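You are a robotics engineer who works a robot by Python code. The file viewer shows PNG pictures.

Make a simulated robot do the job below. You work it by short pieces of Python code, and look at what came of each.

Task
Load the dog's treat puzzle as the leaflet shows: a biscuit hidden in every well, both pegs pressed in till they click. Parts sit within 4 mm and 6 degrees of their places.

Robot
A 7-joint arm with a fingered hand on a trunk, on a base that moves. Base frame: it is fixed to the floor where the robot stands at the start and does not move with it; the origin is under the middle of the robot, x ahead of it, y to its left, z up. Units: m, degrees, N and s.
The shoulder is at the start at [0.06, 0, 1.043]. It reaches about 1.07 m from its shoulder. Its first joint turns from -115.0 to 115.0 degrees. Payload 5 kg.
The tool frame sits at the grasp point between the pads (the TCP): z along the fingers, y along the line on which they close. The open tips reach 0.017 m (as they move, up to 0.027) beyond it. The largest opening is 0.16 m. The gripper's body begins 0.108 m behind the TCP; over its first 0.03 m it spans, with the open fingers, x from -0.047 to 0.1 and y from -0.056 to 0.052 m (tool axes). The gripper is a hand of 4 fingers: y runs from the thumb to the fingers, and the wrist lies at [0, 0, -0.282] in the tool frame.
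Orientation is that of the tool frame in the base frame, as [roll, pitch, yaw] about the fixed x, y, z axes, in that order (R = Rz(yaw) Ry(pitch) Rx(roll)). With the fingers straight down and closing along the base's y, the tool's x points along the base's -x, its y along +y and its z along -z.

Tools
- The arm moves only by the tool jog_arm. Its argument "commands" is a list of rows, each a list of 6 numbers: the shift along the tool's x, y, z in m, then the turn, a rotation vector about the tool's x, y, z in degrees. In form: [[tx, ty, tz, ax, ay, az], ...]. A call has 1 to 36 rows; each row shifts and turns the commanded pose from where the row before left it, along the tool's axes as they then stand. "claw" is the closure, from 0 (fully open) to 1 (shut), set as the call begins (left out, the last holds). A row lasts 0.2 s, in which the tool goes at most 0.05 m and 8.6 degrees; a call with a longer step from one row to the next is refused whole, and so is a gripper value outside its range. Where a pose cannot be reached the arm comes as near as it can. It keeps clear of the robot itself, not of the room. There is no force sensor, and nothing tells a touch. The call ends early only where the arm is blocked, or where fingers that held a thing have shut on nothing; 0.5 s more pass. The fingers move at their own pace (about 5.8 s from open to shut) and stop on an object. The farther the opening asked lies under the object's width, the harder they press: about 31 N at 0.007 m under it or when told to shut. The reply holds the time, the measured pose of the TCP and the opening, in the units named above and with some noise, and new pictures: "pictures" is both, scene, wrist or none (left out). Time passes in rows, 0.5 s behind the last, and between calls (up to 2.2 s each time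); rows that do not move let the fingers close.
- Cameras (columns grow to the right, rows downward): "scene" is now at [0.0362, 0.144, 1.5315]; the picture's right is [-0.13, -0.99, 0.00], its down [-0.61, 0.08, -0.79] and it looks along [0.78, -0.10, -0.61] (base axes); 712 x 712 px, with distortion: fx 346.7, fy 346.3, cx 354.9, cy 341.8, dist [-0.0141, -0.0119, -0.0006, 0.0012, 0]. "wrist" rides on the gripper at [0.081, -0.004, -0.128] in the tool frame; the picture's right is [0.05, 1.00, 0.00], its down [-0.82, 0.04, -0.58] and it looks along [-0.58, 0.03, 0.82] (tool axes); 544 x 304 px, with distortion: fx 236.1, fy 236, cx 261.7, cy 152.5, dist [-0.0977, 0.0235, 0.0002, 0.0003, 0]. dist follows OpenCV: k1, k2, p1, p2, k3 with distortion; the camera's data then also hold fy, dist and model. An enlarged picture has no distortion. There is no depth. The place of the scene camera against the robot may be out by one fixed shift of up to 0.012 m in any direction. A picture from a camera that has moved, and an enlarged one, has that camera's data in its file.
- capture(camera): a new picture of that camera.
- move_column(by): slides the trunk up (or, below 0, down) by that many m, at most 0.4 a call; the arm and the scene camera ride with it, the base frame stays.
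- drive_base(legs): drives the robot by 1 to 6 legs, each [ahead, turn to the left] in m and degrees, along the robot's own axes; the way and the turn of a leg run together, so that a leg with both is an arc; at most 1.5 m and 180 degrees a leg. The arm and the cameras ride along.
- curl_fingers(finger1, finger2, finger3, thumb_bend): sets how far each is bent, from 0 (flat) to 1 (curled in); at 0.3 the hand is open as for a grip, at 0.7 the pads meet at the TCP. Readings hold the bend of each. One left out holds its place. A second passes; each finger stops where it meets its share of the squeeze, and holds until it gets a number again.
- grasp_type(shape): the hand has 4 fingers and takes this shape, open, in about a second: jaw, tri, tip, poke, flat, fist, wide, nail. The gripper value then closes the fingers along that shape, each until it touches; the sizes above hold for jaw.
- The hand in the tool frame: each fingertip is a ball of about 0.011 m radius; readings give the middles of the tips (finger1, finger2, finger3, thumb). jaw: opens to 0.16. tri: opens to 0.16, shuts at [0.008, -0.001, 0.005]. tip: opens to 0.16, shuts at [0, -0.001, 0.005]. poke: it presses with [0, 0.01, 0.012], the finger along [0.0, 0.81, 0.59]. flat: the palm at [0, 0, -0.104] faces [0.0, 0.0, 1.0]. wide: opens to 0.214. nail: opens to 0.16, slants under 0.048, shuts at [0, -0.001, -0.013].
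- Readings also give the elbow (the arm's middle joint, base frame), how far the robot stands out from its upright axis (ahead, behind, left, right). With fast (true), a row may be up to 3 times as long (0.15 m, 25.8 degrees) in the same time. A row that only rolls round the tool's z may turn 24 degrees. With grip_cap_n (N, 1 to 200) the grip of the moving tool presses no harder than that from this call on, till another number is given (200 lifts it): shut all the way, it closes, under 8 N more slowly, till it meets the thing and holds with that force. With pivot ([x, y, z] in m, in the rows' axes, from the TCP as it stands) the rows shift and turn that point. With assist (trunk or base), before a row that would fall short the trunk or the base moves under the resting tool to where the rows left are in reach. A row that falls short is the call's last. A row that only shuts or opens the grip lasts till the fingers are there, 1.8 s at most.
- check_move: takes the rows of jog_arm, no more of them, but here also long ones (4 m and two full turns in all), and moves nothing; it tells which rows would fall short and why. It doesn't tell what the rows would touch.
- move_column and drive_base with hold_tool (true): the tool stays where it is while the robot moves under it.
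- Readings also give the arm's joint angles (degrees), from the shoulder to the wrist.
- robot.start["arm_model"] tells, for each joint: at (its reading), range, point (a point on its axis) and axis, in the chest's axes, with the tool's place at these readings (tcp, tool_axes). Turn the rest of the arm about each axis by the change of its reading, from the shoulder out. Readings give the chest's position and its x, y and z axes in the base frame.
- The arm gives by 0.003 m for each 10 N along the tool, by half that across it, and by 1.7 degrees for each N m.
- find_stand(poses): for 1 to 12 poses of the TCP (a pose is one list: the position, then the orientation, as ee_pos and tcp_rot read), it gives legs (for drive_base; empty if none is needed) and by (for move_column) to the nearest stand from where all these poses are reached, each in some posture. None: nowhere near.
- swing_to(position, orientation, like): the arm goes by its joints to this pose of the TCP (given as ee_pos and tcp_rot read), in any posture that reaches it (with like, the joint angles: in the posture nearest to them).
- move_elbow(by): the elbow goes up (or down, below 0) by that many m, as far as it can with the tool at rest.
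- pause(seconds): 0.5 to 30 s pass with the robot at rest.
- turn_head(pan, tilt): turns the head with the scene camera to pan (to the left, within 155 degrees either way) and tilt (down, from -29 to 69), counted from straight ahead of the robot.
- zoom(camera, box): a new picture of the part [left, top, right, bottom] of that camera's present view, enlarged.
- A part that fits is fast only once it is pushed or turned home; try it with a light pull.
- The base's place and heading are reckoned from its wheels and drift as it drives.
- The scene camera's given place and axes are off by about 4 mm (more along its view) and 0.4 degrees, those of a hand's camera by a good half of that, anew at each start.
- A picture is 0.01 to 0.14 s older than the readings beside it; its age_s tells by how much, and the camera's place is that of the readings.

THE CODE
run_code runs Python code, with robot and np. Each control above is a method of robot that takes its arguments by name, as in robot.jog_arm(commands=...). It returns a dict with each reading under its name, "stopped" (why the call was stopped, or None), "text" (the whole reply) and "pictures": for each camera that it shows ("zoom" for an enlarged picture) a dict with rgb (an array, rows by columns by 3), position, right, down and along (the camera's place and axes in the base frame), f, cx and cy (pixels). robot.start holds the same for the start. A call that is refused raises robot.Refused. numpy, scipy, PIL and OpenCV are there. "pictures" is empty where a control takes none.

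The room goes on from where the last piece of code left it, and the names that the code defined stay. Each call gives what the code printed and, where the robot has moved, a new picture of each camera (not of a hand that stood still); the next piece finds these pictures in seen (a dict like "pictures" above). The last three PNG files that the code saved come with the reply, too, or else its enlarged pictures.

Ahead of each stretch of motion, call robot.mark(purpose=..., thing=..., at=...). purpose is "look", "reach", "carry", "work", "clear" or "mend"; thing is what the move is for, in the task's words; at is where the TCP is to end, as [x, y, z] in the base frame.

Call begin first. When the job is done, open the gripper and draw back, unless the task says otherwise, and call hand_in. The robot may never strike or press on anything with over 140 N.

Request:
begin()

```text
The code runs in /workdir/runs/start0.
t: 0.0
ee_pos: [0.587, -0.0521, 1.0638]
tcp_rot: [180.0, 0.1, 179.9]
opening: 0.1601
shape: jaw
bend: [0.3, 0.3, 0.3, 0.3]
fingertips: [[0.0297, 0.0915, 0.0077], [-0.0001, 0.09, 0.0075], [-0.0306, 0.0905, 0.007], [-0.001, -0.0921, 0.0043]]
joint angles: [10.7, 15.3, 6.2, 89.4, -28.2, 89.8, -120.8]
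elbow: [0.199, -0.0242, 1.4076]
trunk travel left (down, up): [-0.652, 0.338]
robot x, y, heading: [0.0018, 0.0018, -0.2]
stands out: [0.651, 0.302, 0.345, 0.345]
chest position: [0.0008, -0.0, 1.0426]
chest axes: [[1.0, 0.0, -0.0001], [0.0, 1.0, 0.0], [0.0001, 0.0, 1.0]]
head pan, tilt: [-7.5, 37.7]
at 0 s; pictures: scene, wrist
```

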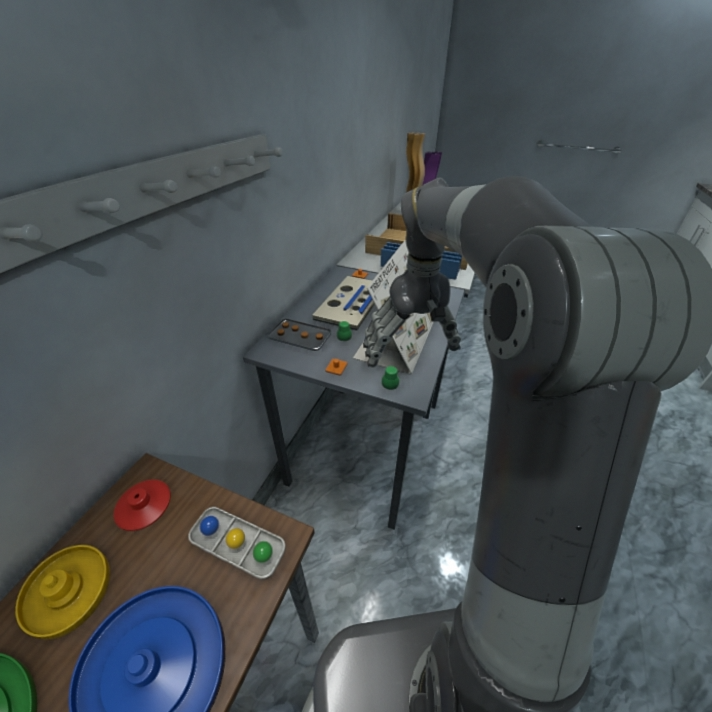

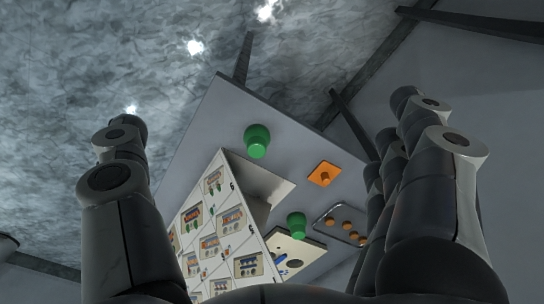

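```python
print({k:v for k,v in robot.start.items() if k not in('pictures',)})
for k,p in robot.start['pictures'].items():
    print(k,{a:b for a,b in p.items() if a!='rgb'})
z=robot.zoom(camera='scene',box=[240,200,480,440])
z=robot.zoom(camera='scene',box=[290,250,410,370])
z=robot.zoom(camera='wrist',box=[140,130,330,304])
```

```text
{'stopped': None, 'text': 't: 0.0\nee_pos: [0.587, -0.0521, 1.0638]\ntcp_rot: [180.0, 0.1, 179.9]\nopening: 0.1601\nshape: jaw\nbend: [0.3, 0.3, 0.3, 0.3]\nfingertips: [[0.0297, 0.0915, 0.0077], [-0.0001, 0.09, 0.0075], [-0.0306, 0.0905, 0.007], [-0.001, -0.0921, 0.0043]]\njoint angles: [10.7, 15.3, 6.2, 89.4, -28.2, 89.8, -120.8]\nelbow: [0.199, -0.0242, 1.4076]\ntrunk travel left (down, up): [-0.652, 0.338]\nrobot x, y, heading: [0.0018, 0.0018, -0.2]\nstands out: [0.651, 0.302, 0.345, 0.345]\nchest position: [0.0008, -0.0, 1.0426]\nchest axes: [[1.0, 0.0, -0.0001], [0.0, 1.0, 0.0], [0.0001, 0.0, 1.0]]\nhead pan, tilt: [-7.5, 37.7]', 't': 0.0, 'ee_pos': [0.587, -0.0521, 1.0638], 'tcp_rot': [180.0, 0.1, 179.9], 'opening': 0.1601, 'shape': 'jaw', 'bend': [0.3, 0.3, 0.3, 0.3], 'fingertips': [[0.0297, 0.0915, 0.0077], [-0.0001, 0.09, 0.0075], [-0.0306, 0.0905, 0.007], [-0.001, -0.0921, 0.0043]], 'joint angles': [10.7, 15.3, 6.2, 89.4, -28.2, 89.8, -120.8], 'elbow': [0.199, -0.0242, 1.4076], 'trunk travel left (down, up)': [-0.652, 0.338], 'robot x, y, heading': [0.0018, 0.0018, -0.2], 'stands out': [0.651, 0.302, 0.345, 0.345], 'chest position': [0.0008, -0.0, 1.0426], 'chest axes': [[1.0, 0.0, -0.0001], [0.0, 1.0, 0.0], [0.0001, 0.0, 1.0]], 'head pan, tilt': [-7.5, 37.7], 'arm_model': {'at': [10.69, 15.28, 6.19, 89.42, -28.19, 89.83, -120.79], 'range': [[-112.0, 112.0], [-18.0, 155.0], [-147.0, 147.0], [2.0, 147.0], [-164.0, 164.0], [-164.0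, 164.0], [-172.0, 172.0]], 'point': [[0.0599, 0.0, -0.0999], [0.0599, 0.0, 0.0001], [0.09, -0.0057, 0.112], [0.1982, -0.0218, 0.3629], [0.3294, -0.0328, 0.3694], [0.5874, -0.0521, 0.302], [0.5874, -0.0522, 0.232]], 'axis': [[0.0001, 0.0, -1.0], [0.1855, 0.9827, 0.0], [0.259, -0.0489, 0.9646], [0.0821, 0.9962, 0.0285], [0.965, -0.0723, -0.2522], [0.4434, 0.7438, -0.5001], [0.0002, -0.0001, -1.0]], 'slides': [False, False, False, False, False, False, False], 'tcp': [0.5875, -0.0522, 0.0203], 'tool_axes': [[-1.0, 0.0, -0.0002], [0.0, 1.0, -0.0001], [0.0002, -0.0001, -1.0]]}}
scene {'position': array([0.0362, 0.144 , 1.5315]), 'right': array([-0.1311, -0.9914,  0.    ]), 'down': array([-0.6068,  0.0802, -0.7908]), 'along': array([ 0.784 , -0.1037, -0.6121]), 'f': 346.7, 'cx': 354.9, 'cy': 341.8, 'fy': 346.3, 'dist': array([-0.0141, -0.0119, -0.0006,  0.0012,  0.    ]), 'model': 'radial', 'age_s': 0.028}
wrist {'position': array([ 0.5056, -0.0577,  1.1908]), 'right': array([-5.190e-02,  9.987e-01,  6.000e-04]), 'down': array([0.8158, 0.042 , 0.5769]), 'along': array([ 0.576 ,  0.0304, -0.8169]), 'f': 236.1, 'cx': 261.7, 'cy': 152.5, 'fy': 236.0, 'dist': array([-0.0977,  0.0235,  0.0002,  0.0003,  0.    ]), 'model': 'radial', 'age_s': 0.043}
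at 0 s; pictures: 002_zoom.png, 003_zoom.png, 004_zoom.png
```

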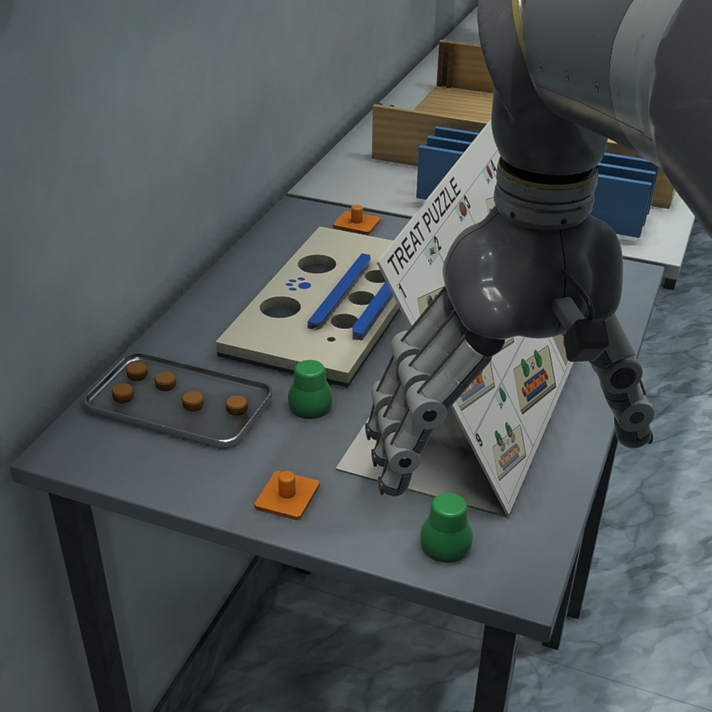

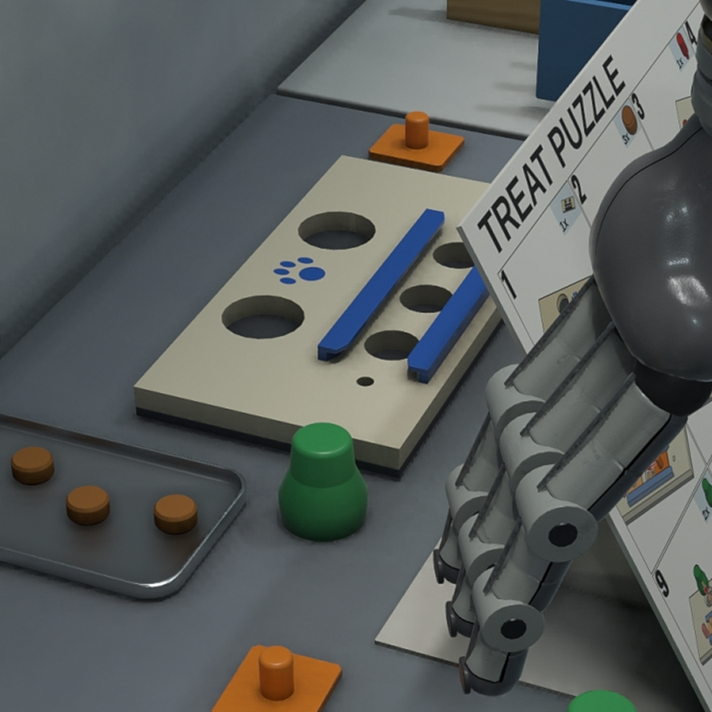

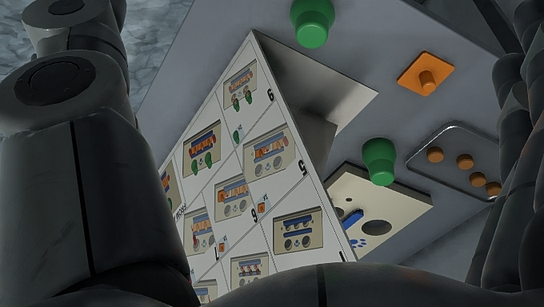

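```python
import cv2, numpy as np
from PIL import Image
from scipy.spatial.transform import Rotation as Rot
np.set_printoptions(precision=4,suppress=True,linewidth=160)
def Kof(p): return np.array([[p['f'],0,p['cx']],[0,p.get('fy',p['f']),p['cy']],[0,0,1.]])
def Dof(p): return np.array(p.get('dist',np.zeros(5)),float)
def Rof(p): return np.array([p['right'],p['down'],p['along']],float).T
def ray(p,uv):
    x=cv2.undistortPointsIter(np.array([[uv]],float),Kof(p),Dof(p),None,None,(3,100,1e-9))[0,0] if hasattr(cv2,'undistortPointsIter') else cv2.undistortPoints(np.array([[uv]],float),Kof(p),Dof(p))[0,0]
    d=Rof(p)@np.array([x[0],x[1],1.]); return np.array(p['position'],float),d/np.linalg.norm(d)
def onz(p,uv,z):
    o,d=ray(p,uv); return o+d*(z-o[2])/d[2]
def proj(p,P):
    P=np.atleast_2d(np.array(P,float)); Q=(P-p['position'])@Rof(p)
    return cv2.projectPoints(Q,np.zeros(3),np.zeros(3),Kof(p),Dof(p))[0][:,0]
def tri(*obs):
    A=np.zeros((3,3));b=np.zeros(3);rs=[]
    for p,uv in obs:
        o,d=ray(p,uv);M=np.eye(3)-np.outer(d,d);A+=M;b+=M@o;rs.append((o,M))
    X=np.linalg.solve(A,b); return X,[float(np.linalg.norm(M@(X-o))) for o,M in rs]
S0=robot.start['pictures']['scene'];W0=robot.start['pictures']['wrist']
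zs=robot.zoom(camera='scene',box=[240,200,480,440])['pictures']['zoom']
print({a:b for a,b in zs.items() if a!='rgb'})
print(tri((zs,(550,627)),(W0,(217,72))))
print(tri((zs,(337,468)),(W0,(296,186))))
print(tri((zs,(509,514)),(W0,(221,148))))
print(tri((zs,(287,475)),(W0,(325,178))))
```

```text
{'position': array([0.0362, 0.144 , 1.5315]), 'right': array([-0.1311, -0.9914,  0.    ]), 'down': array([-0.6068,  0.0802, -0.7908]), 'along': array([ 0.784 , -0.1037, -0.6121]), 'f': 1022.8, 'cx': 341.3, 'cy': 420.6, 'age_s': 0.028}
(array([ 0.6135, -0.12  ,  0.8295]), [0.000350059753038918, 0.0003500597530389927])
(array([0.8588, 0.0373, 0.8193]), [0.005488733029204587, 0.00548873302920437])
(array([ 0.7432, -0.1162,  0.8464]), [0.0012633704084086365, 0.0012633704084086298])
(array([0.8206, 0.0909, 0.8416]), [0.011167700143937316, 0.011167700143937285])
at 0 s; pictures: 005_zoom.png
```

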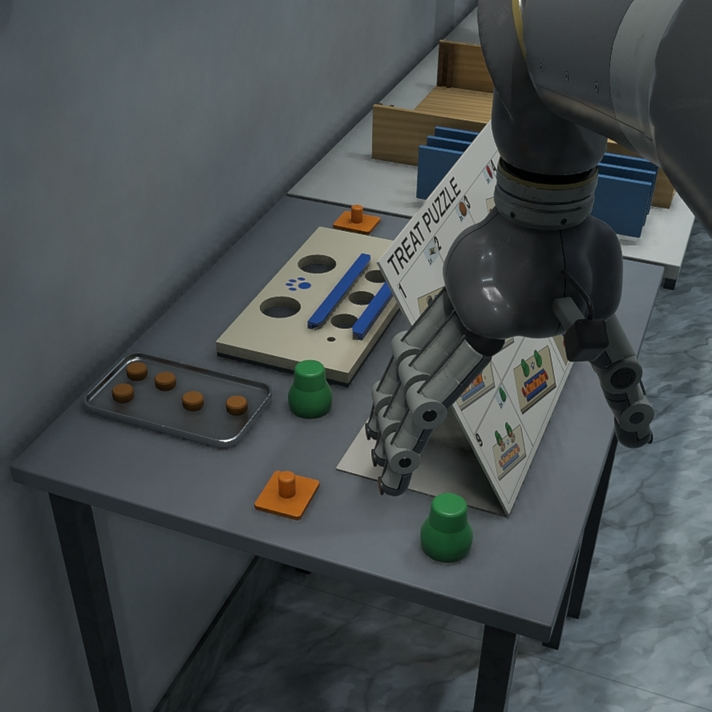

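```python
H=0.83
for n,uv in dict(c1=(550,627),c2=(11,466),c3=(287,196),c4=(664,266),leaf1=(509,514),leafb=(337,468),cone1=(447,545),cone2=(310,405),sl1=(287,497),sl2=(357,224),tray=(178,400),b1=(217,357),b2=(348,386)).items():
    print(n,onz(zs,uv,H))
print('leaf top',onz(zs,(378,260),1.05),onz(zs,(378,260),1.1))
for n,uv in dict(t1=(314,529),t2=(146,454),t3=(225,711)).items(): print(n,onz(S0,uv,0.7),onz(S0,uv,0.45))
print('legs',onz(S0,(393,528),0),onz(S0,(287,486),0),onz(S0,(312,641),0))
robot.mark(purpose='look',thing='the aisle beside the table',at=[0.587,-0.052,1.064])
r=robot.turn_head(pan=-60,tilt=38)
print(r['text'])
```

```text
c1 [ 0.6133 -0.1195  0.83  ]
c2 [0.9027 0.3825 0.83  ]
c3 [1.5149 0.0341 0.83  ]
c4 [ 1.2245 -0.4664  0.83  ]
leaf1 [ 0.7611 -0.1214  0.83  ]
leafb [0.8541 0.0404 0.83  ]
cone1 [ 0.7262 -0.0505  0.83  ]
cone2 [0.9683 0.0568 0.83  ]
sl1 [0.8155 0.0969 0.83  ]
sl2 [ 1.4063 -0.0608  0.83  ]
tray [0.9977 0.2063 0.83  ]
b1 [1.0801 0.1587 0.83  ]
b2 [0.9993 0.0087 0.83  ]
leaf top [ 0.8993 -0.0059  1.05  ] [0.8096 0.0097 1.1   ]
t1 [0.4105 0.1903 0.7   ] [0.5231 0.2042 0.45  ]
t2 [0.6706 0.6472 0.7   ] [0.8614 0.7985 0.45  ]
t3 [0.1236 0.3535 0.7   ] [0.1499 0.4164 0.45  ]
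legs [ 0.6861 -0.1057  0.    ] [0.9391 0.3473 0.    ] [0.3465 0.253  0.    ]
t: 1.6
ee_pos: [0.587, -0.0521, 1.0638]
tcp_rot: [180.0, 0.1, 179.9]
opening: 0.1601
shape: jaw
bend: [0.3, 0.3, 0.3, 0.3]
fingertips: [[0.0297, 0.0915, 0.0077], [-0.0001, 0.09, 0.0075], [-0.0306, 0.0905, 0.007], [-0.001, -0.0921, 0.0043]]
joint angles: [10.7, 15.3, 6.2, 89.4, -28.2, 89.8, -120.8]
elbow: [0.199, -0.0242, 1.4076]
trunk travel left (down, up): [-0.652, 0.338]
robot x, y, heading: [0.0018, 0.0018, -0.2]
stands out: [0.651, 0.302, 0.345, 0.345]
chest position: [0.0008, -0.0, 1.0426]
chest axes: [[1.0, 0.0, -0.0001], [0.0, 1.0, 0.0], [0.0001, 0.0, 1.0]]
head pan, tilt: [-60.0, 37.9]
at 2 s; pictures: scene, wrist
```

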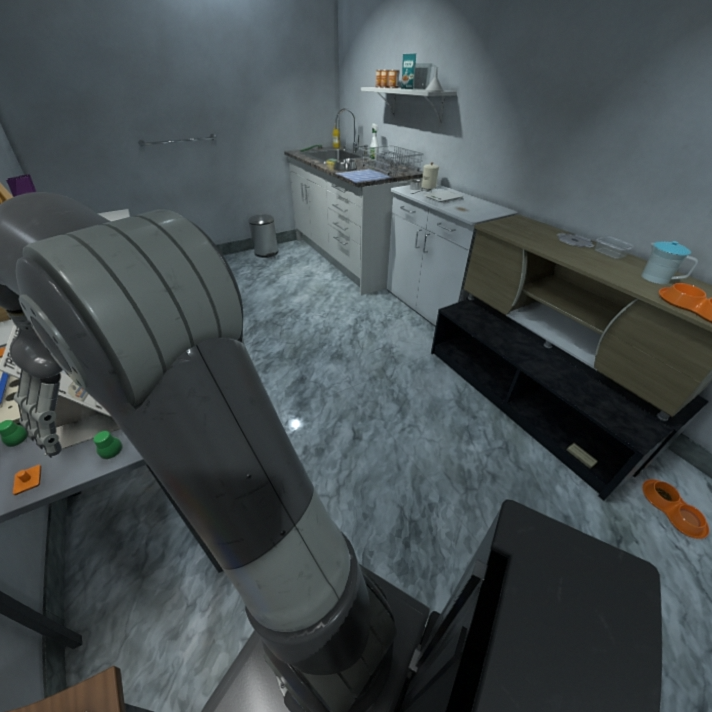

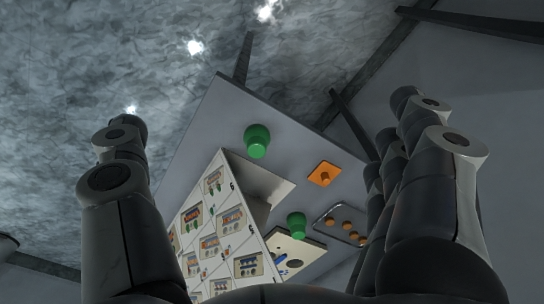

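```python
S1=seen['scene']
O=np.array([0.6133,-0.1195]);U=np.array([0.8697,-0.4936]);V=np.array([0.4936,0.8697])
def tuv(P): d=np.array(P[:2])-O; return np.array([d@U,d@V])
for uv in [(432,352),(603,497),(362,292),(650,490)]: P=onz(S1,uv,0);print(P,tuv(P))
robot.mark(purpose='look',thing='the floor round the base',at=[0.587,-0.052,1.064])
r=robot.turn_head(pan=20,tilt=69)
S2=r['pictures']['scene'];print({a:b for a,b in S2.items() if a!='rgb'})
```

```text
[ 0.4503 -1.7956  0.    ] [ 0.6856 -1.5381]
[-0.6006 -1.1899  0.    ] [-0.5274 -1.5301]
[ 1.273  -2.2785  0.    ] [ 1.6394 -1.552 ]
[-0.7988 -1.3369  0.    ] [-0.6271 -1.7558]
{'position': array([-0.0028,  0.1774,  1.4877]), 'right': array([ 0.3411, -0.94  ,  0.    ]), 'down': array([-0.8764, -0.318 , -0.3617]), 'along': array([ 0.3401,  0.1234, -0.9323]), 'f': 346.7, 'cx': 354.9, 'cy': 341.8, 'fy': 346.3, 'dist': array([-0.0141, -0.0119, -0.0006,  0.0012,  0.    ]), 'model': 'radial', 'age_s': 0.047}
at 4 s; pictures: scene, wrist
```

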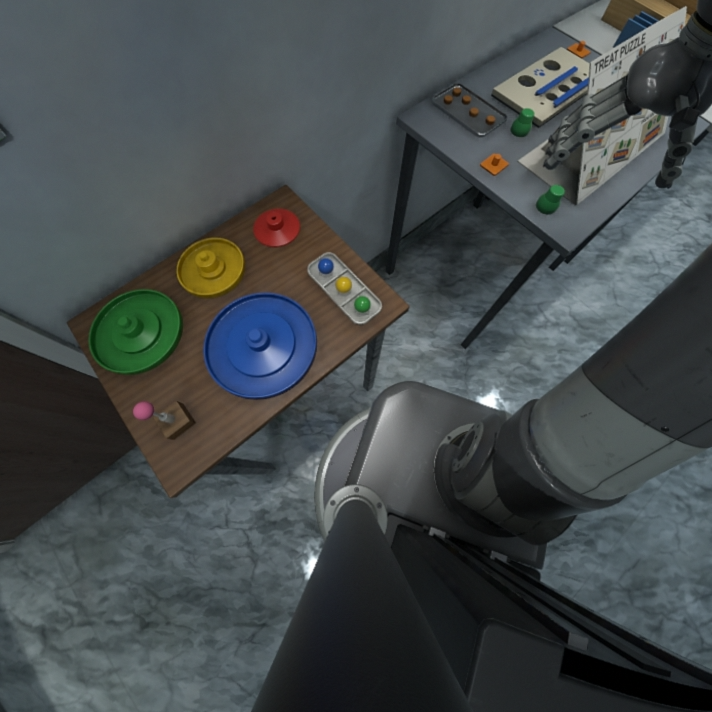

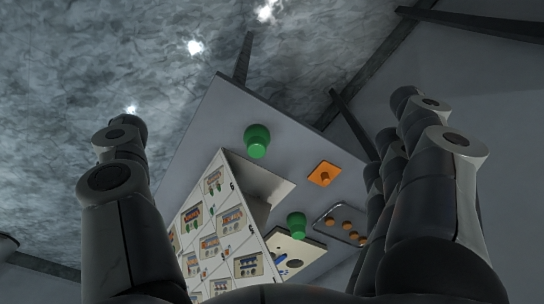

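```python
for z in (0.1,0.25,0.35):
    print(z,[onz(S2,uv,z)[:2] for uv in [(315,495),(325,452),(345,424),(370,407),(322,535)]])
for z in (0.8,0.85,0.9):
    print(z,[onz(S2,uv,z)[:2] for uv in [(348,485),(372,400),(385,385),(410,381),(505,413)]])
print('brown',tri((S0,(314,529)),(S2,(409,309))),onz(S2,(368,390),0),onz(S2,(466,348),0))
z2=robot.zoom(camera='scene',box=[480,0,712,232])['pictures']['zoom']
z3=robot.zoom(camera='wrist',box=[150,150,290,304])['pictures']['zoom']
```

```text
0.1 [array([-0.1157,  0.2929]), array([0.0382, 0.3143]), array([0.1635, 0.2793]), array([0.2605, 0.2087]), array([-0.2289,  0.22  ])]
0.25 [array([-0.1035,  0.2804]), array([0.0338, 0.2995]), array([0.1455, 0.2683]), array([0.232 , 0.2053]), array([-0.2045,  0.2154])]
0.35 [array([-0.0953,  0.2721]), array([0.0309, 0.2896]), array([0.1335, 0.2609]), array([0.2131, 0.2031]), array([-0.1882,  0.2124])]
0.8 [array([-0.0222,  0.184 ]), array([0.1423, 0.1937]), array([0.1804, 0.1789]), array([0.2057, 0.1336]), array([ 0.2071, -0.0618])]
0.85 [array([-0.0208,  0.1835]), array([0.1317, 0.1925]), array([0.1671, 0.1788]), array([0.1905, 0.1368]), array([ 0.1918, -0.0444])]
0.9 [array([-0.0194,  0.183 ]), array([0.1212, 0.1913]), array([0.1537, 0.1787]), array([0.1754, 0.14  ]), array([ 0.1765, -0.027 ])]
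brown (array([0.3724, 0.1842, 0.7824]), [0.0017400444124903176, 0.0017400444124902842]) [0.3468 0.2434 0.    ] [ 0.6845 -0.1137  0.    ]
at 4 s; pictures: 010_zoom.png, 011_zoom.png
```

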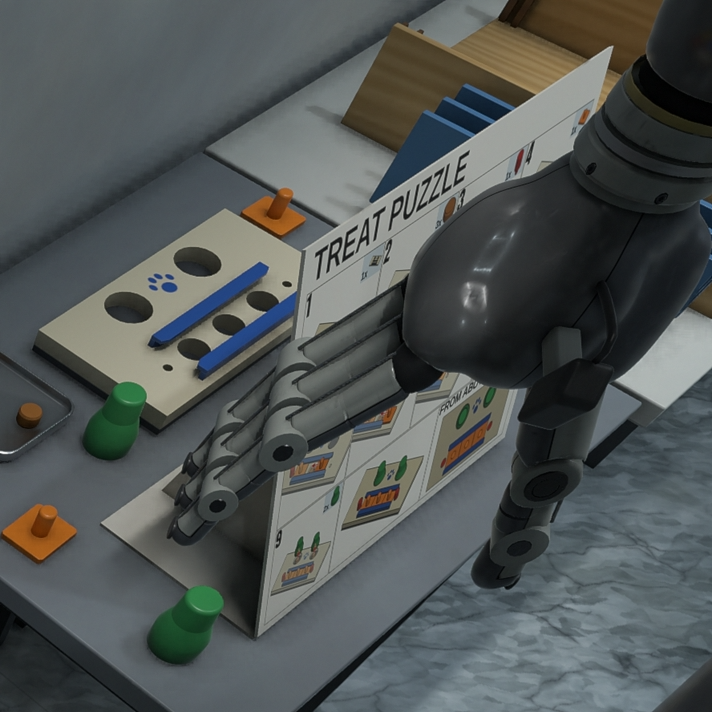

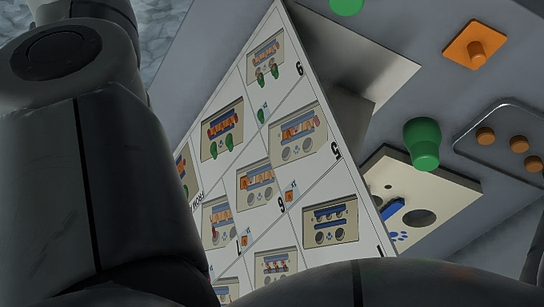

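```python
def onplane(p,uv,P0,n):
    o,d=ray(p,uv); n=np.array(n,float); return o+d*((np.array(P0)-o)@n)/(d@n)
U3=np.r_[U,0];V3=np.r_[V,0]
L1=onz(z2,(257,637),H);Lb=onz(z2,(100,524),H);print(L1,tuv(L1),Lb,tuv(Lb))
n=np.cross(Lb-L1,[0,0,1]);n/=np.linalg.norm(n);print(n)
T1=onplane(z2,(302,251),L1,n);print(T1,tuv(T1))
T1b=onplane(zs,(379,261),L1,n);print(T1b,tuv(T1b))
T2=onz(z2,(613,46),T1[2]);print(T2,tuv(T2))
for n_,uv in dict(bA=(37,333),bB=(160,414),bC=(225,208),hole1=(168,368),hole2=(287,284),w1=(194,348),w2=(229,324),w3=(262,300),W1=(129,307),W2=(197,261)).items():
    P=onz(z2,uv,H+0.025);print(n_,P,tuv(P))
am=robot.start['arm_model']
Q0=np.array(am['at']);PT=np.array(am['point']);AX=np.array(am['axis']);RNG=np.array(am['range'])
print(np.linalg.norm(PT[3]-PT[1]),np.linalg.norm(PT[5]-PT[3]))
```

```text
[ 0.758  -0.1214  0.83  ] [0.1268 0.0697] [0.8494 0.0411 0.83  ] [0.1261 0.2562]
[ 0.8716 -0.4902  0.    ]
[0.8297 0.0061 1.084 ] [0.1263 0.216 ]
[0.8293 0.0054 1.0879] [0.1263 0.2152]
[ 1.1877 -0.205   1.084 ] [0.5418 0.2092]
bA [1.0659 0.1579 0.855 ] [0.2567 0.4647]
bB [0.9868 0.0163 0.855 ] [0.2578 0.3025]
bC [ 1.3519 -0.0003  0.855 ] [0.5835 0.4682]
hole1 [1.0583 0.0193 0.855 ] [0.3185 0.3404]
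hole2 [ 1.2383 -0.0817  0.855 ] [0.5249 0.3413]
w1 [ 1.0987 -0.0015  0.855 ] [0.3639 0.3422]
w2 [ 1.1498 -0.031   0.855 ] [0.4229 0.3418]
w3 [ 1.2017 -0.0593  0.855 ] [0.482  0.3428]
W1 [1.1412 0.0736 0.855 ] [0.3638 0.4285]
W2 [1.2446 0.0161 0.855 ] [0.4821 0.4296]
0.3888778342873247 0.39509940521342224
at 4 s; pictures: none, as the robot has not moved
```

```python
def tw(u,v,z): return np.r_[O+u*U+v*V,z]
robot.mark(purpose='reach',thing='the treat puzzle and its leaflet',at=list(map(float,tw(0.637,-0.582,1.314))))
r=robot.move_column(by=0.25)
r=robot.drive_base(legs=[[0,-83.4],[0.748,54]])
print(r['text'])
robot.mark(purpose='look',thing='the leaflet',at=r['ee_pos'])
r=robot.turn_head(pan=62,tilt=52)
S3=r['pictures']['scene']
print(tuv(r['robot x, y, heading']))
```

```text
t: 15.4
ee_pos: [0.8699, -0.9489, 1.3137]
tcp_rot: [-180.0, 0.0, 149.1]
opening: 0.1601
shape: jaw
bend: [0.3, 0.3, 0.3, 0.3]
fingertips: [[0.0302, 0.0908, 0.0058], [0.0001, 0.0898, 0.007], [-0.0301, 0.0898, 0.0062], [-0.001, -0.0921, 0.0043]]
joint angles: [10.5, 15.3, 6.0, 89.5, -28.1, 89.8, -120.8]
elbow: [0.5545, -0.7249, 1.655]
trunk travel left (down, up): [-0.902, 0.088]
robot x, y, heading: [0.3923, -0.6077, -31.0]
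stands out: [0.651, 0.302, 0.345, 0.345]
chest position: [0.3924, -0.6035, 1.2934]
chest axes: [[0.8584, -0.513, -0.0001], [0.513, 0.8584, -0.0001], [0.0002, 0.0, 1.0]]
head pan, tilt: [19.9, 68.8]
cut short: leg 2
[ 0.0488 -0.5337]
at 17 s; pictures: scene, wrist
```

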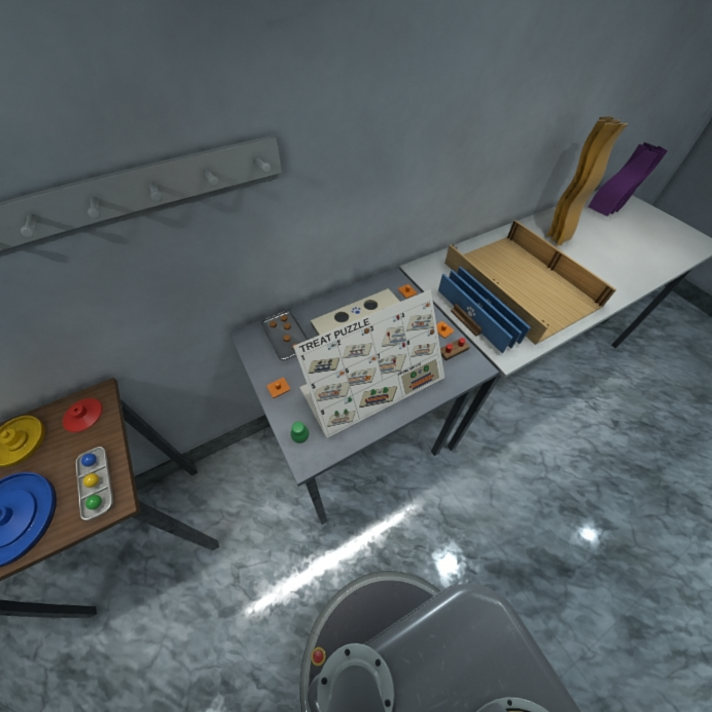

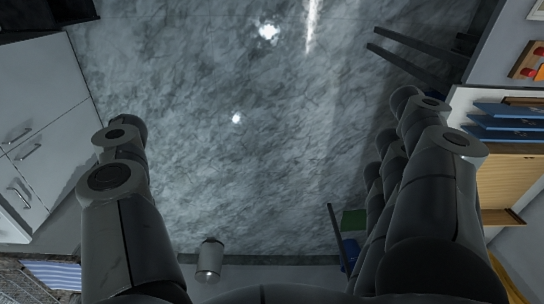

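```python
def Z(cam,box):
    return robot.zoom(camera=cam,box=[float(b) for b in box])['pictures']['zoom']
zl=Z('scene',[290,280,450,440])
za=Z('scene',[292,322,392,422]);zb=Z('scene',[350,285,450,385]);zc=Z('scene',[310,340,410,440]);zd=Z('scene',[375,310,475,410])
Image.fromarray(zl['rgb']).save('a.png');Image.fromarray(za['rgb']).save('b.png');Image.fromarray(zd['rgb']).save('c.png')
```

```text
at 17 s; pictures: a.png, b.png, c.png
```

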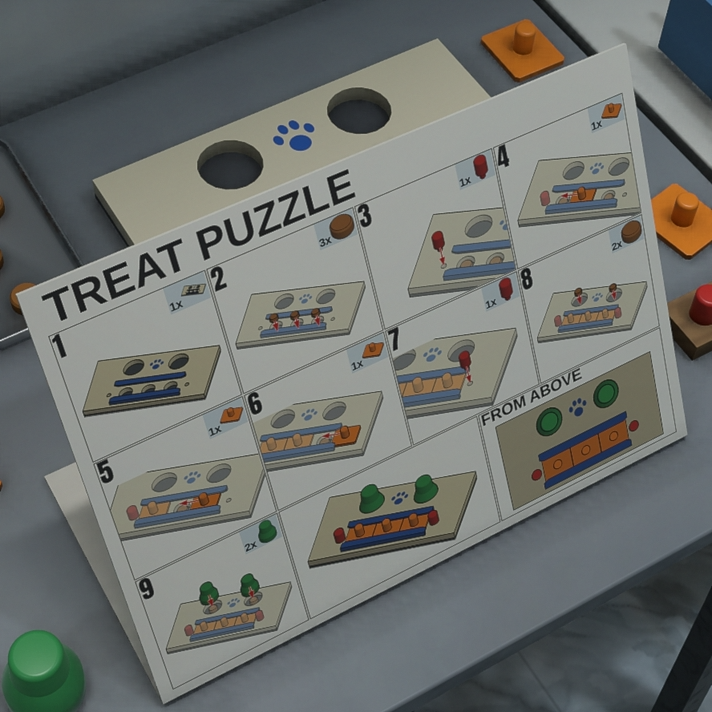

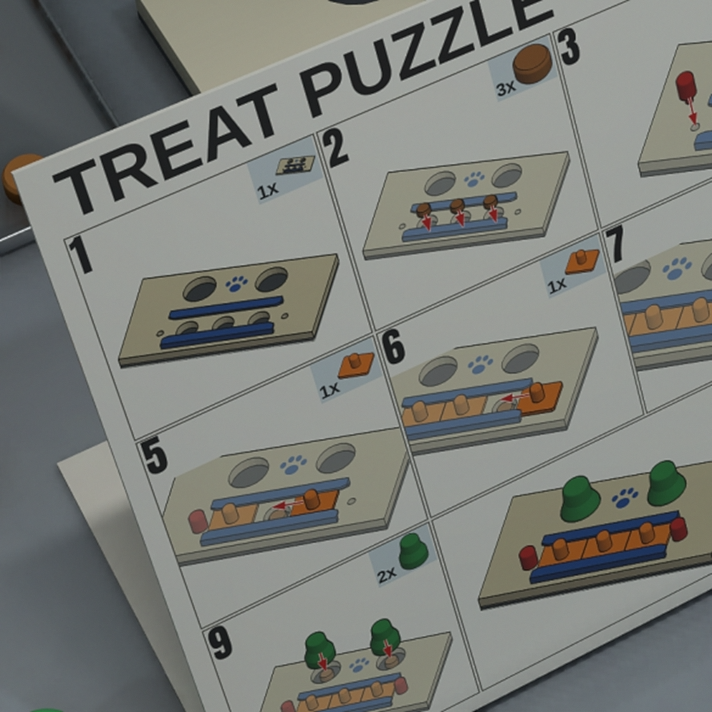

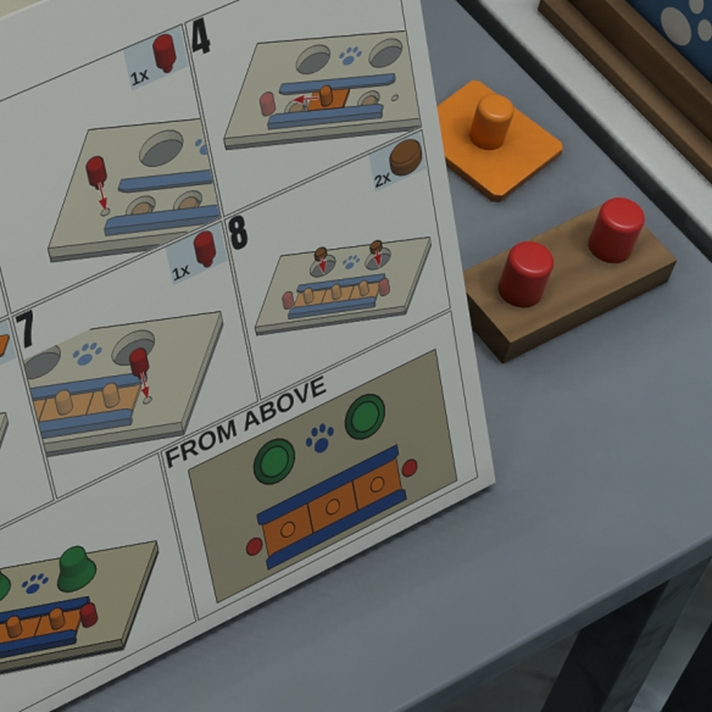

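```python
print(r['stopped'])
B={}
for n,c in dict(sl1=(278,387),sl2=(407,290),sl3=(447,335),cone1=(299,432),tray=(283,335)).items():
    w=30 if n in('tray',) else 22
    B[n]=Z('scene',[c[0]-w,c[1]-w,c[0]+w,c[1]+w])
def sv(name,*ims):
    ims=[i['rgb'] if isinstance(i,dict) else i for i in ims]
    Image.fromarray(np.hstack(ims).astype(np.uint8)).save(name)
sv('a.png',B['sl1'],B['sl2']);sv('b.png',B['sl3'],B['cone1'])
B['p3']=Z('scene',[375,308,415,348])
sv('c.png',B['tray'],B['p3'])
```

```text
None
at 17 s; pictures: a.png, b.png, c.png
```

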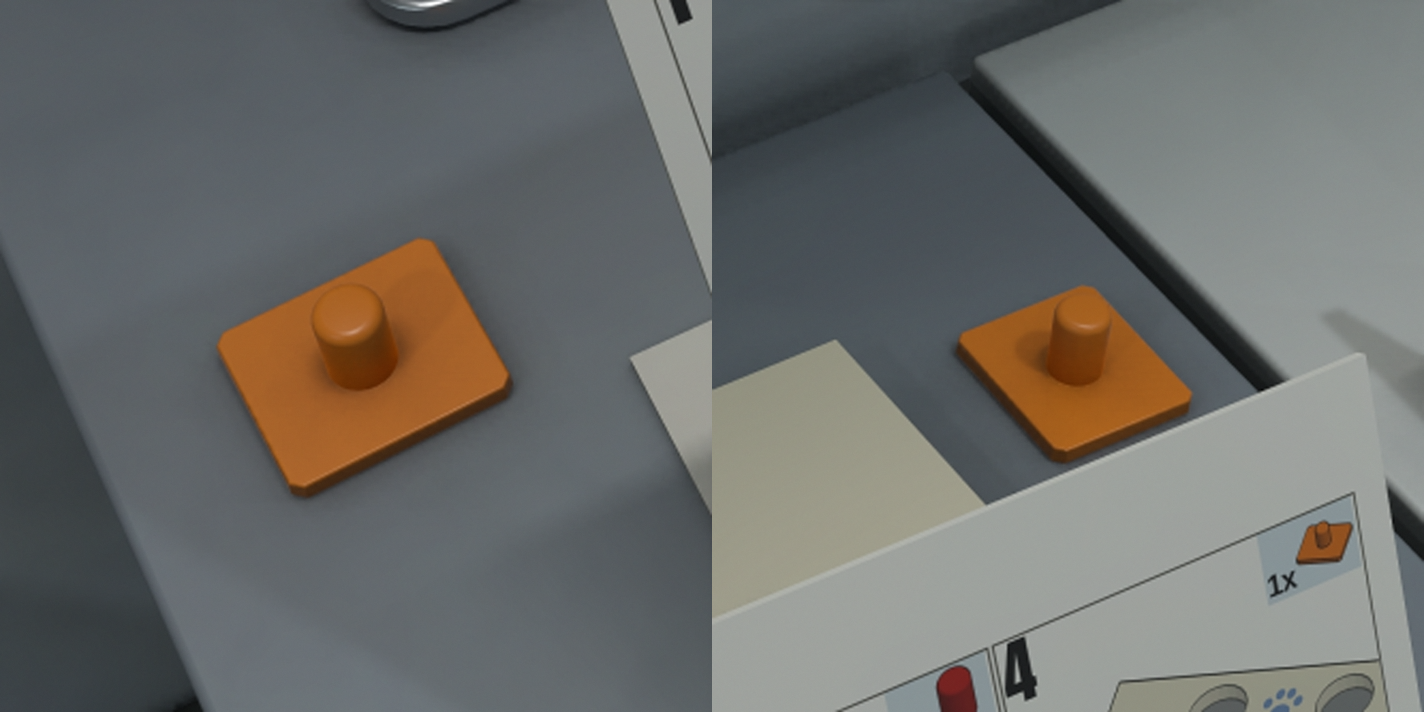

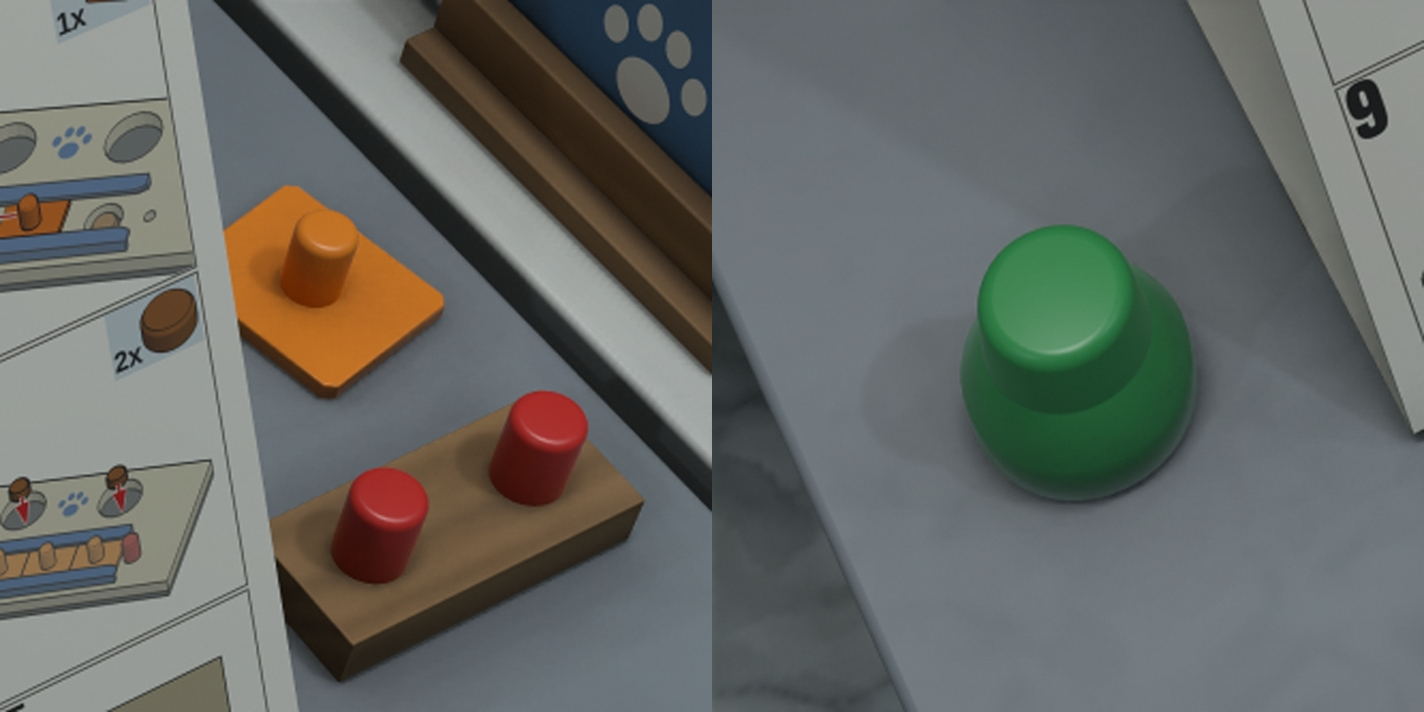

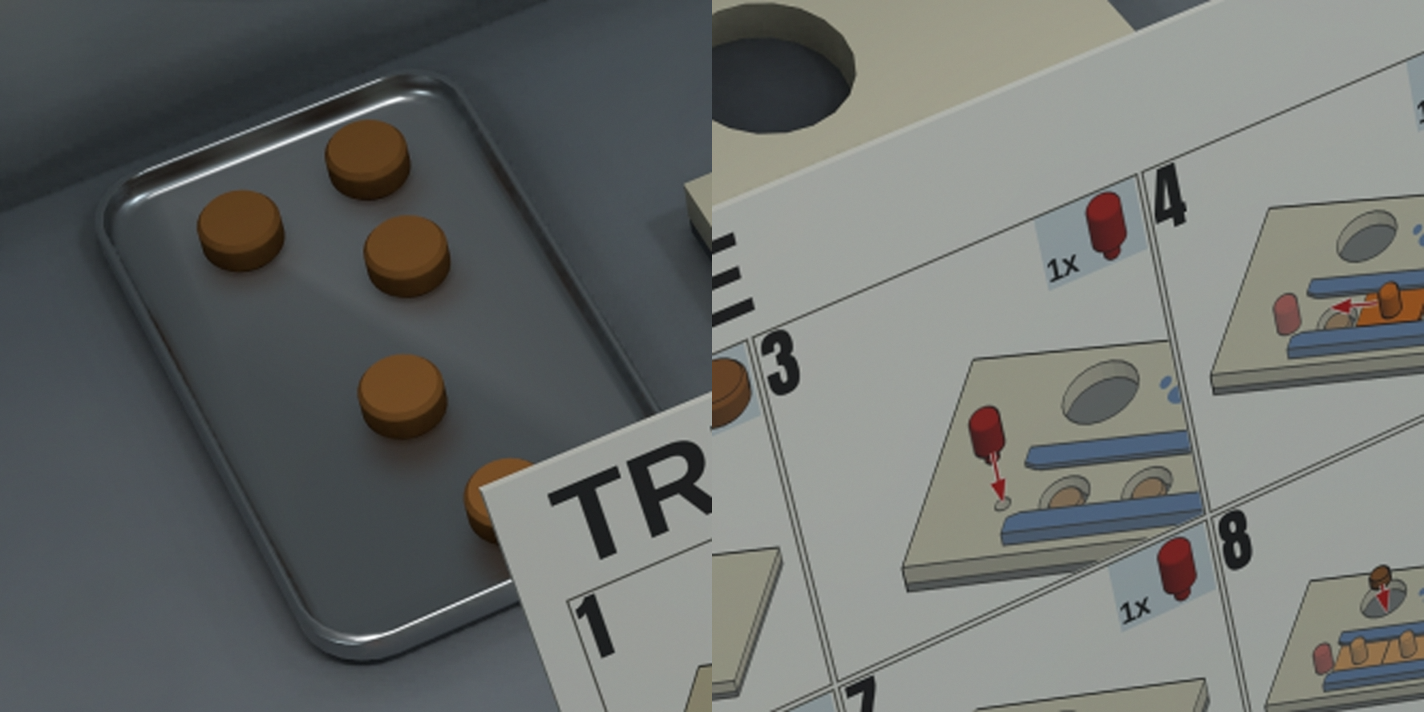

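```python
def T3(P): return np.r_[tuv(P),P[2]]
def edge(p,a,b,z):
    A=tuv(onz(p,a,z));Bq=tuv(onz(p,b,z));d=Bq-A;return A,Bq,np.degrees(np.arctan2(d[1],d[0])),np.linalg.norm(d)
def show(p,es,z):
    E=[edge(p,a,b,z) for a,b in es]
    for e in E: print('  ',e)
    return E
print('sl1');show(B['sl1'],[((223,333),(418,238)),((432,241),(509,375)),((505,389),(305,487)),((291,484),(218,347))],H+0.005)
print('sl2');show(B['sl2'],[((249,333),(371,286)),((383,288),(478,393)),((476,402),(351,451)),((339,449),(246,343))],H+0.005)
print('sl3');show(B['sl3'],[((225,232),(286,185)),((299,186),(442,293)),((443,304),(335,387)),((321,387),(238,320))],H+0.005)
print('holder');show(B['sl3'],[((352,644),(644,501)),((352,644),(277,555))],H+0.02)
print(T3(onz(B['sl3'],(341,681),H)))
print('table',[T3(onz(S3,uv,H)) for uv in [(298,483),(500,372),(397,267),(232,333)]])
print('leaf',T3(onz(zl,(165,703),H)),T3(onz(zl,(687,436),H)),T3(onz(B['sl1'],(630,358),H)))
print('board',T3(onz(zl,(94,180),H+0.025)),T3(onz(zl,(437,39),H+0.025)))
def size(p,uv,z,px): 
    P=onz(p,uv,z);return px*((P-p['position'])@p['along'])/p['f']
print('bisc',size(B['tray'],(402,385),H+0.012,88),'knob',size(B['sl1'],(360,360),H+0.01,73),'peg',size(B['sl3'],(375,545),H+0.025,78),'cone',size(B['cone1'],(365,380),H+0.005,234),size(B['cone1'],(344,297),H+0.06,155))
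print('legs',T3(onz(S3,(324,522),0)),T3(onz(S3,(435,454),0)),T3(onz(S3,(452,448),0)))
print('base',[onz(S3,uv,0.25)[:2]-np.array(r['robot x, y, heading'][:2]) for uv in [(300,690),(312,625),(345,584),(390,572),(430,581)]])
```

```text
sl1
   (array([0.0661, 0.3151]), array([0.1186, 0.3173]), np.float64(2.409716686478109), np.float64(0.05254438028251263))
   (array([0.1213, 0.3148]), array([0.1232, 0.2694]), np.float64(-87.6757406752104), np.float64(0.04539788376725336))
   (array([0.1208, 0.2663]), array([0.0682, 0.2647]), np.float64(-178.30855069688909), np.float64(0.052627251016353196))
   (array([0.0655, 0.2671]), array([0.0636, 0.312 ]), np.float64(92.44959325834041), np.float64(0.04486428351138373))
sl2
   (array([0.6604, 0.4786]), array([0.7054, 0.4777]), np.float64(-1.1979768734034861), np.float64(0.04504858600927242))
   (array([0.7082, 0.4751]), array([0.7066, 0.4223]), np.float64(-91.65636271734553), np.float64(0.052820788169011076))
   (array([0.7038, 0.4194]), array([0.6586, 0.4206]), np.float64(178.46803582371547), np.float64(0.045262785347796534))
   (array([0.6559, 0.4231]), array([0.6571, 0.4753]), np.float64(88.68683697525984), np.float64(0.05229023774693402))
sl3
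   (array([0.6726, 0.256 ]), array([0.6987, 0.2617]), np.float64(12.25191380553841), np.float64(0.026651997741849273))
   (array([0.7017, 0.2595]), array([0.7116, 0.2084]), np.float64(-78.9958865741462), np.float64(0.05214966697085022))
   (array([0.7093, 0.2051]), array([0.6644, 0.1963]), np.float64(-168.9055294953333), np.float64(0.04577240703996349))
   (array([0.661 , 0.1981]), array([0.6559, 0.2284]), np.float64(99.61175352278002), np.float64(0.030672837121731984))
holder
   (array([0.6044, 0.1187]), array([0.701 , 0.1176]), np.float64(-0.6440326752194564), np.float64(0.09660241844864773))
   (array([0.6044, 0.1187]), array([0.6053, 0.1509]), np.float64(88.39067572231613), np.float64(0.03223851837717362))
[0.607  0.1199 0.83  ]
table [array([0.0314, 0.0016, 0.83  ]), array([0.7311, 0.0012, 0.83  ]), array([0.7285, 0.5902, 0.83  ]), array([0.0329, 0.5781, 0.83  ])]
leaf [0.1516 0.0741 0.83  ] [0.5623 0.07   0.83  ] [0.1517 0.2623 0.83  ]
board [0.2905 0.4745 0.855 ] [0.6113 0.4774 0.855 ]
bisc 0.02526046177568364 knob 0.017883766773766706 peg 0.02035103550318363 cone 0.05259831163292582 0.03318023581205515
legs [0.0654 0.0523 0.    ] [0.7052 0.0589 0.    ] [0.8018 0.0409 0.    ]
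base [array([-0.1723,  0.251 ]), array([-0.0145,  0.3145]), array([0.1443, 0.2811]), array([0.2608, 0.1597]), array([0.3104, 0.0228])]
at 17 s; pictures: none, as the robot has not moved
```

```python
zr=Z('scene',[190,110,310,230]);zw=Z('scene',[420,250,540,370]);zf=Z('scene',[120,380,300,560])
sv('a.png',zr,zw);sv('b.png',zf)
print('wall foot',T3(onz(S3,(200,462),0)),T3(onz(S3,(260,432),0)))
for v in (0.60,0.64):
    print(v,[T3(onplane(S3,uv,tw(0,v,0),V3)) for uv in [(277,138),(281,175),(261,163),(211,176)]])
```

```text
wall foot [-0.365   0.6084  0.    ] [-0.0404  0.6138  0.    ]
0.6 [array([0.3145, 0.6   , 1.3995]), array([0.3092, 0.6   , 1.3077]), array([0.2623, 0.6   , 1.3502]), array([0.1338, 0.6   , 1.3487])]
0.64 [array([0.3271, 0.64  , 1.3835]), array([0.3216, 0.64  , 1.2877]), array([0.2725, 0.64  , 1.332 ]), array([0.1383, 0.64  , 1.3305])]
at 17 s; pictures: a.png, b.png
```

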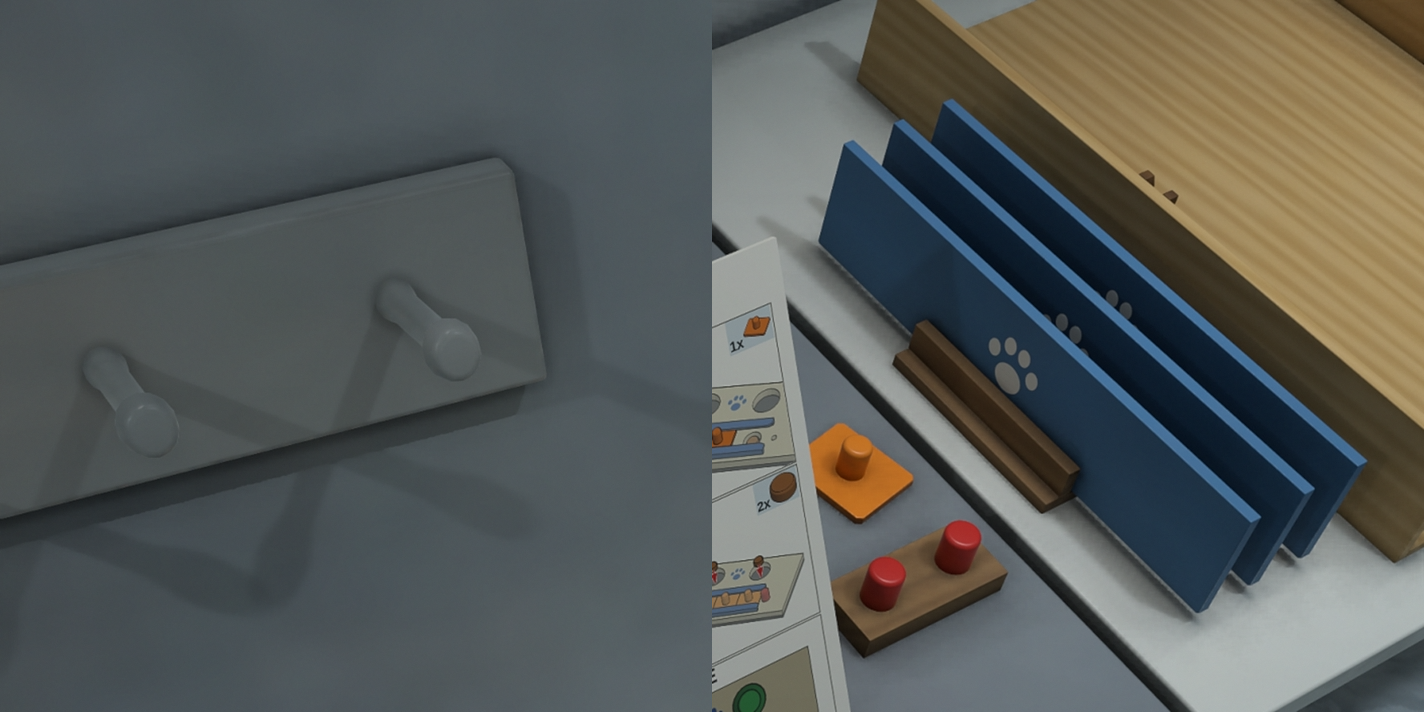

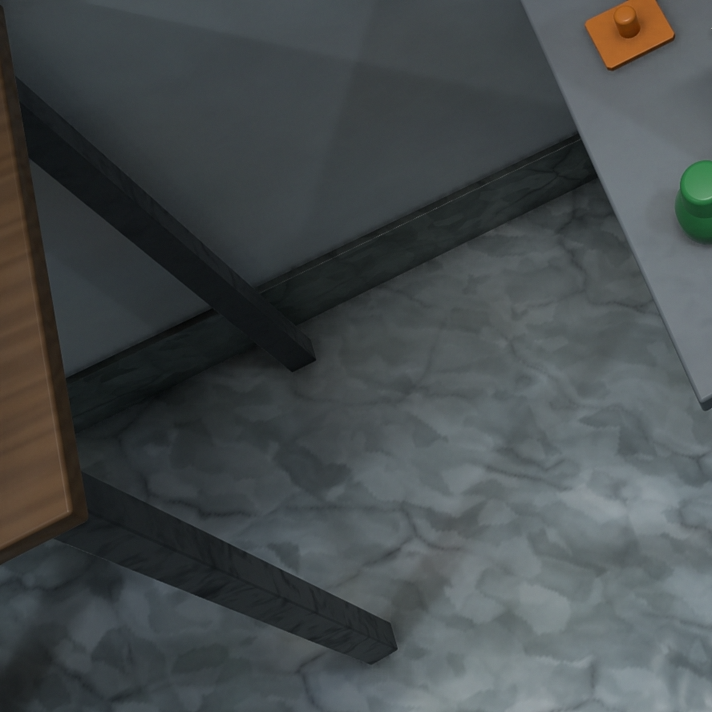

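```python
print('blue',T3(onz(zw,(489,612),H)),T3(onz(zw,(107,242),H)))
robot.mark(purpose='reach',thing='the treat puzzle',at=list(map(float,tw(0.437,0.38,1.314))))
r=robot.drive_base(legs=[[0.528,91.4]])
print(r['text'],r['stopped'])
robot.mark(purpose='look',thing='the treat puzzle and its parts',at=r['ee_pos'])
r=robot.turn_head(pan=-12,tilt=55)
S4=r['pictures']['scene']
print(tuv(r['robot x, y, heading']))
print(r['text'])
```

```text
blue [0.792  0.0521 0.83  ] [0.7894 0.3964 0.83  ]
t: 21.1
ee_pos: [1.2065, -0.0073, 1.3117]
tcp_rot: [-179.9, 0.0, -121.3]
opening: 0.1601
shape: jaw
bend: [0.3, 0.3, 0.3, 0.3]
fingertips: [[0.0302, 0.0908, 0.0058], [0.0001, 0.0898, 0.007], [-0.0301, 0.0898, 0.0062], [-0.001, -0.0921, 0.0043]]
joint angles: [10.5, 15.3, 6.0, 89.4, -28.2, 89.8, -120.8]
elbow: [0.9777, -0.3229, 1.6586]
trunk travel left (down, up): [-0.902, 0.088]
robot x, y, heading: [0.852, -0.4833, 58.8]
stands out: [0.651, 0.302, 0.345, 0.345]
chest position: [0.8571, -0.4838, 1.2932]
chest axes: [[0.5195, 0.8545, 0.0002], [-0.8545, 0.5195, 0.0003], [0.0002, -0.0003, 1.0]]
head pan, tilt: [62.0, 51.9]
cut short: leg 1 None
[ 0.3872 -0.1987]
t: 23.0
ee_pos: [1.2053, -0.008, 1.3133]
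tcp_rot: [-179.9, 0.0, -121.3]
opening: 0.1601
shape: jaw
bend: [0.3, 0.3, 0.3, 0.3]
fingertips: [[0.0302, 0.0908, 0.0058], [0.0001, 0.0898, 0.007], [-0.0301, 0.0898, 0.0062], [-0.001, -0.0921, 0.0043]]
joint angles: [10.5, 15.3, 6.0, 89.4, -28.1, 89.8, -120.8]
elbow: [0.9777, -0.3229, 1.6586]
trunk travel left (down, up): [-0.902, 0.088]
robot x, y, heading: [0.852, -0.4834, 58.8]
stands out: [0.651, 0.302, 0.345, 0.345]
chest position: [0.8568, -0.4834, 1.2932]
chest axes: [[0.5188, 0.8549, -0.0001], [-0.8549, 0.5188, 0.0], [0.0, 0.0001, 1.0]]
head pan, tilt: [-12.0, 55.0]
at 23 s; pictures: scene, wrist
```

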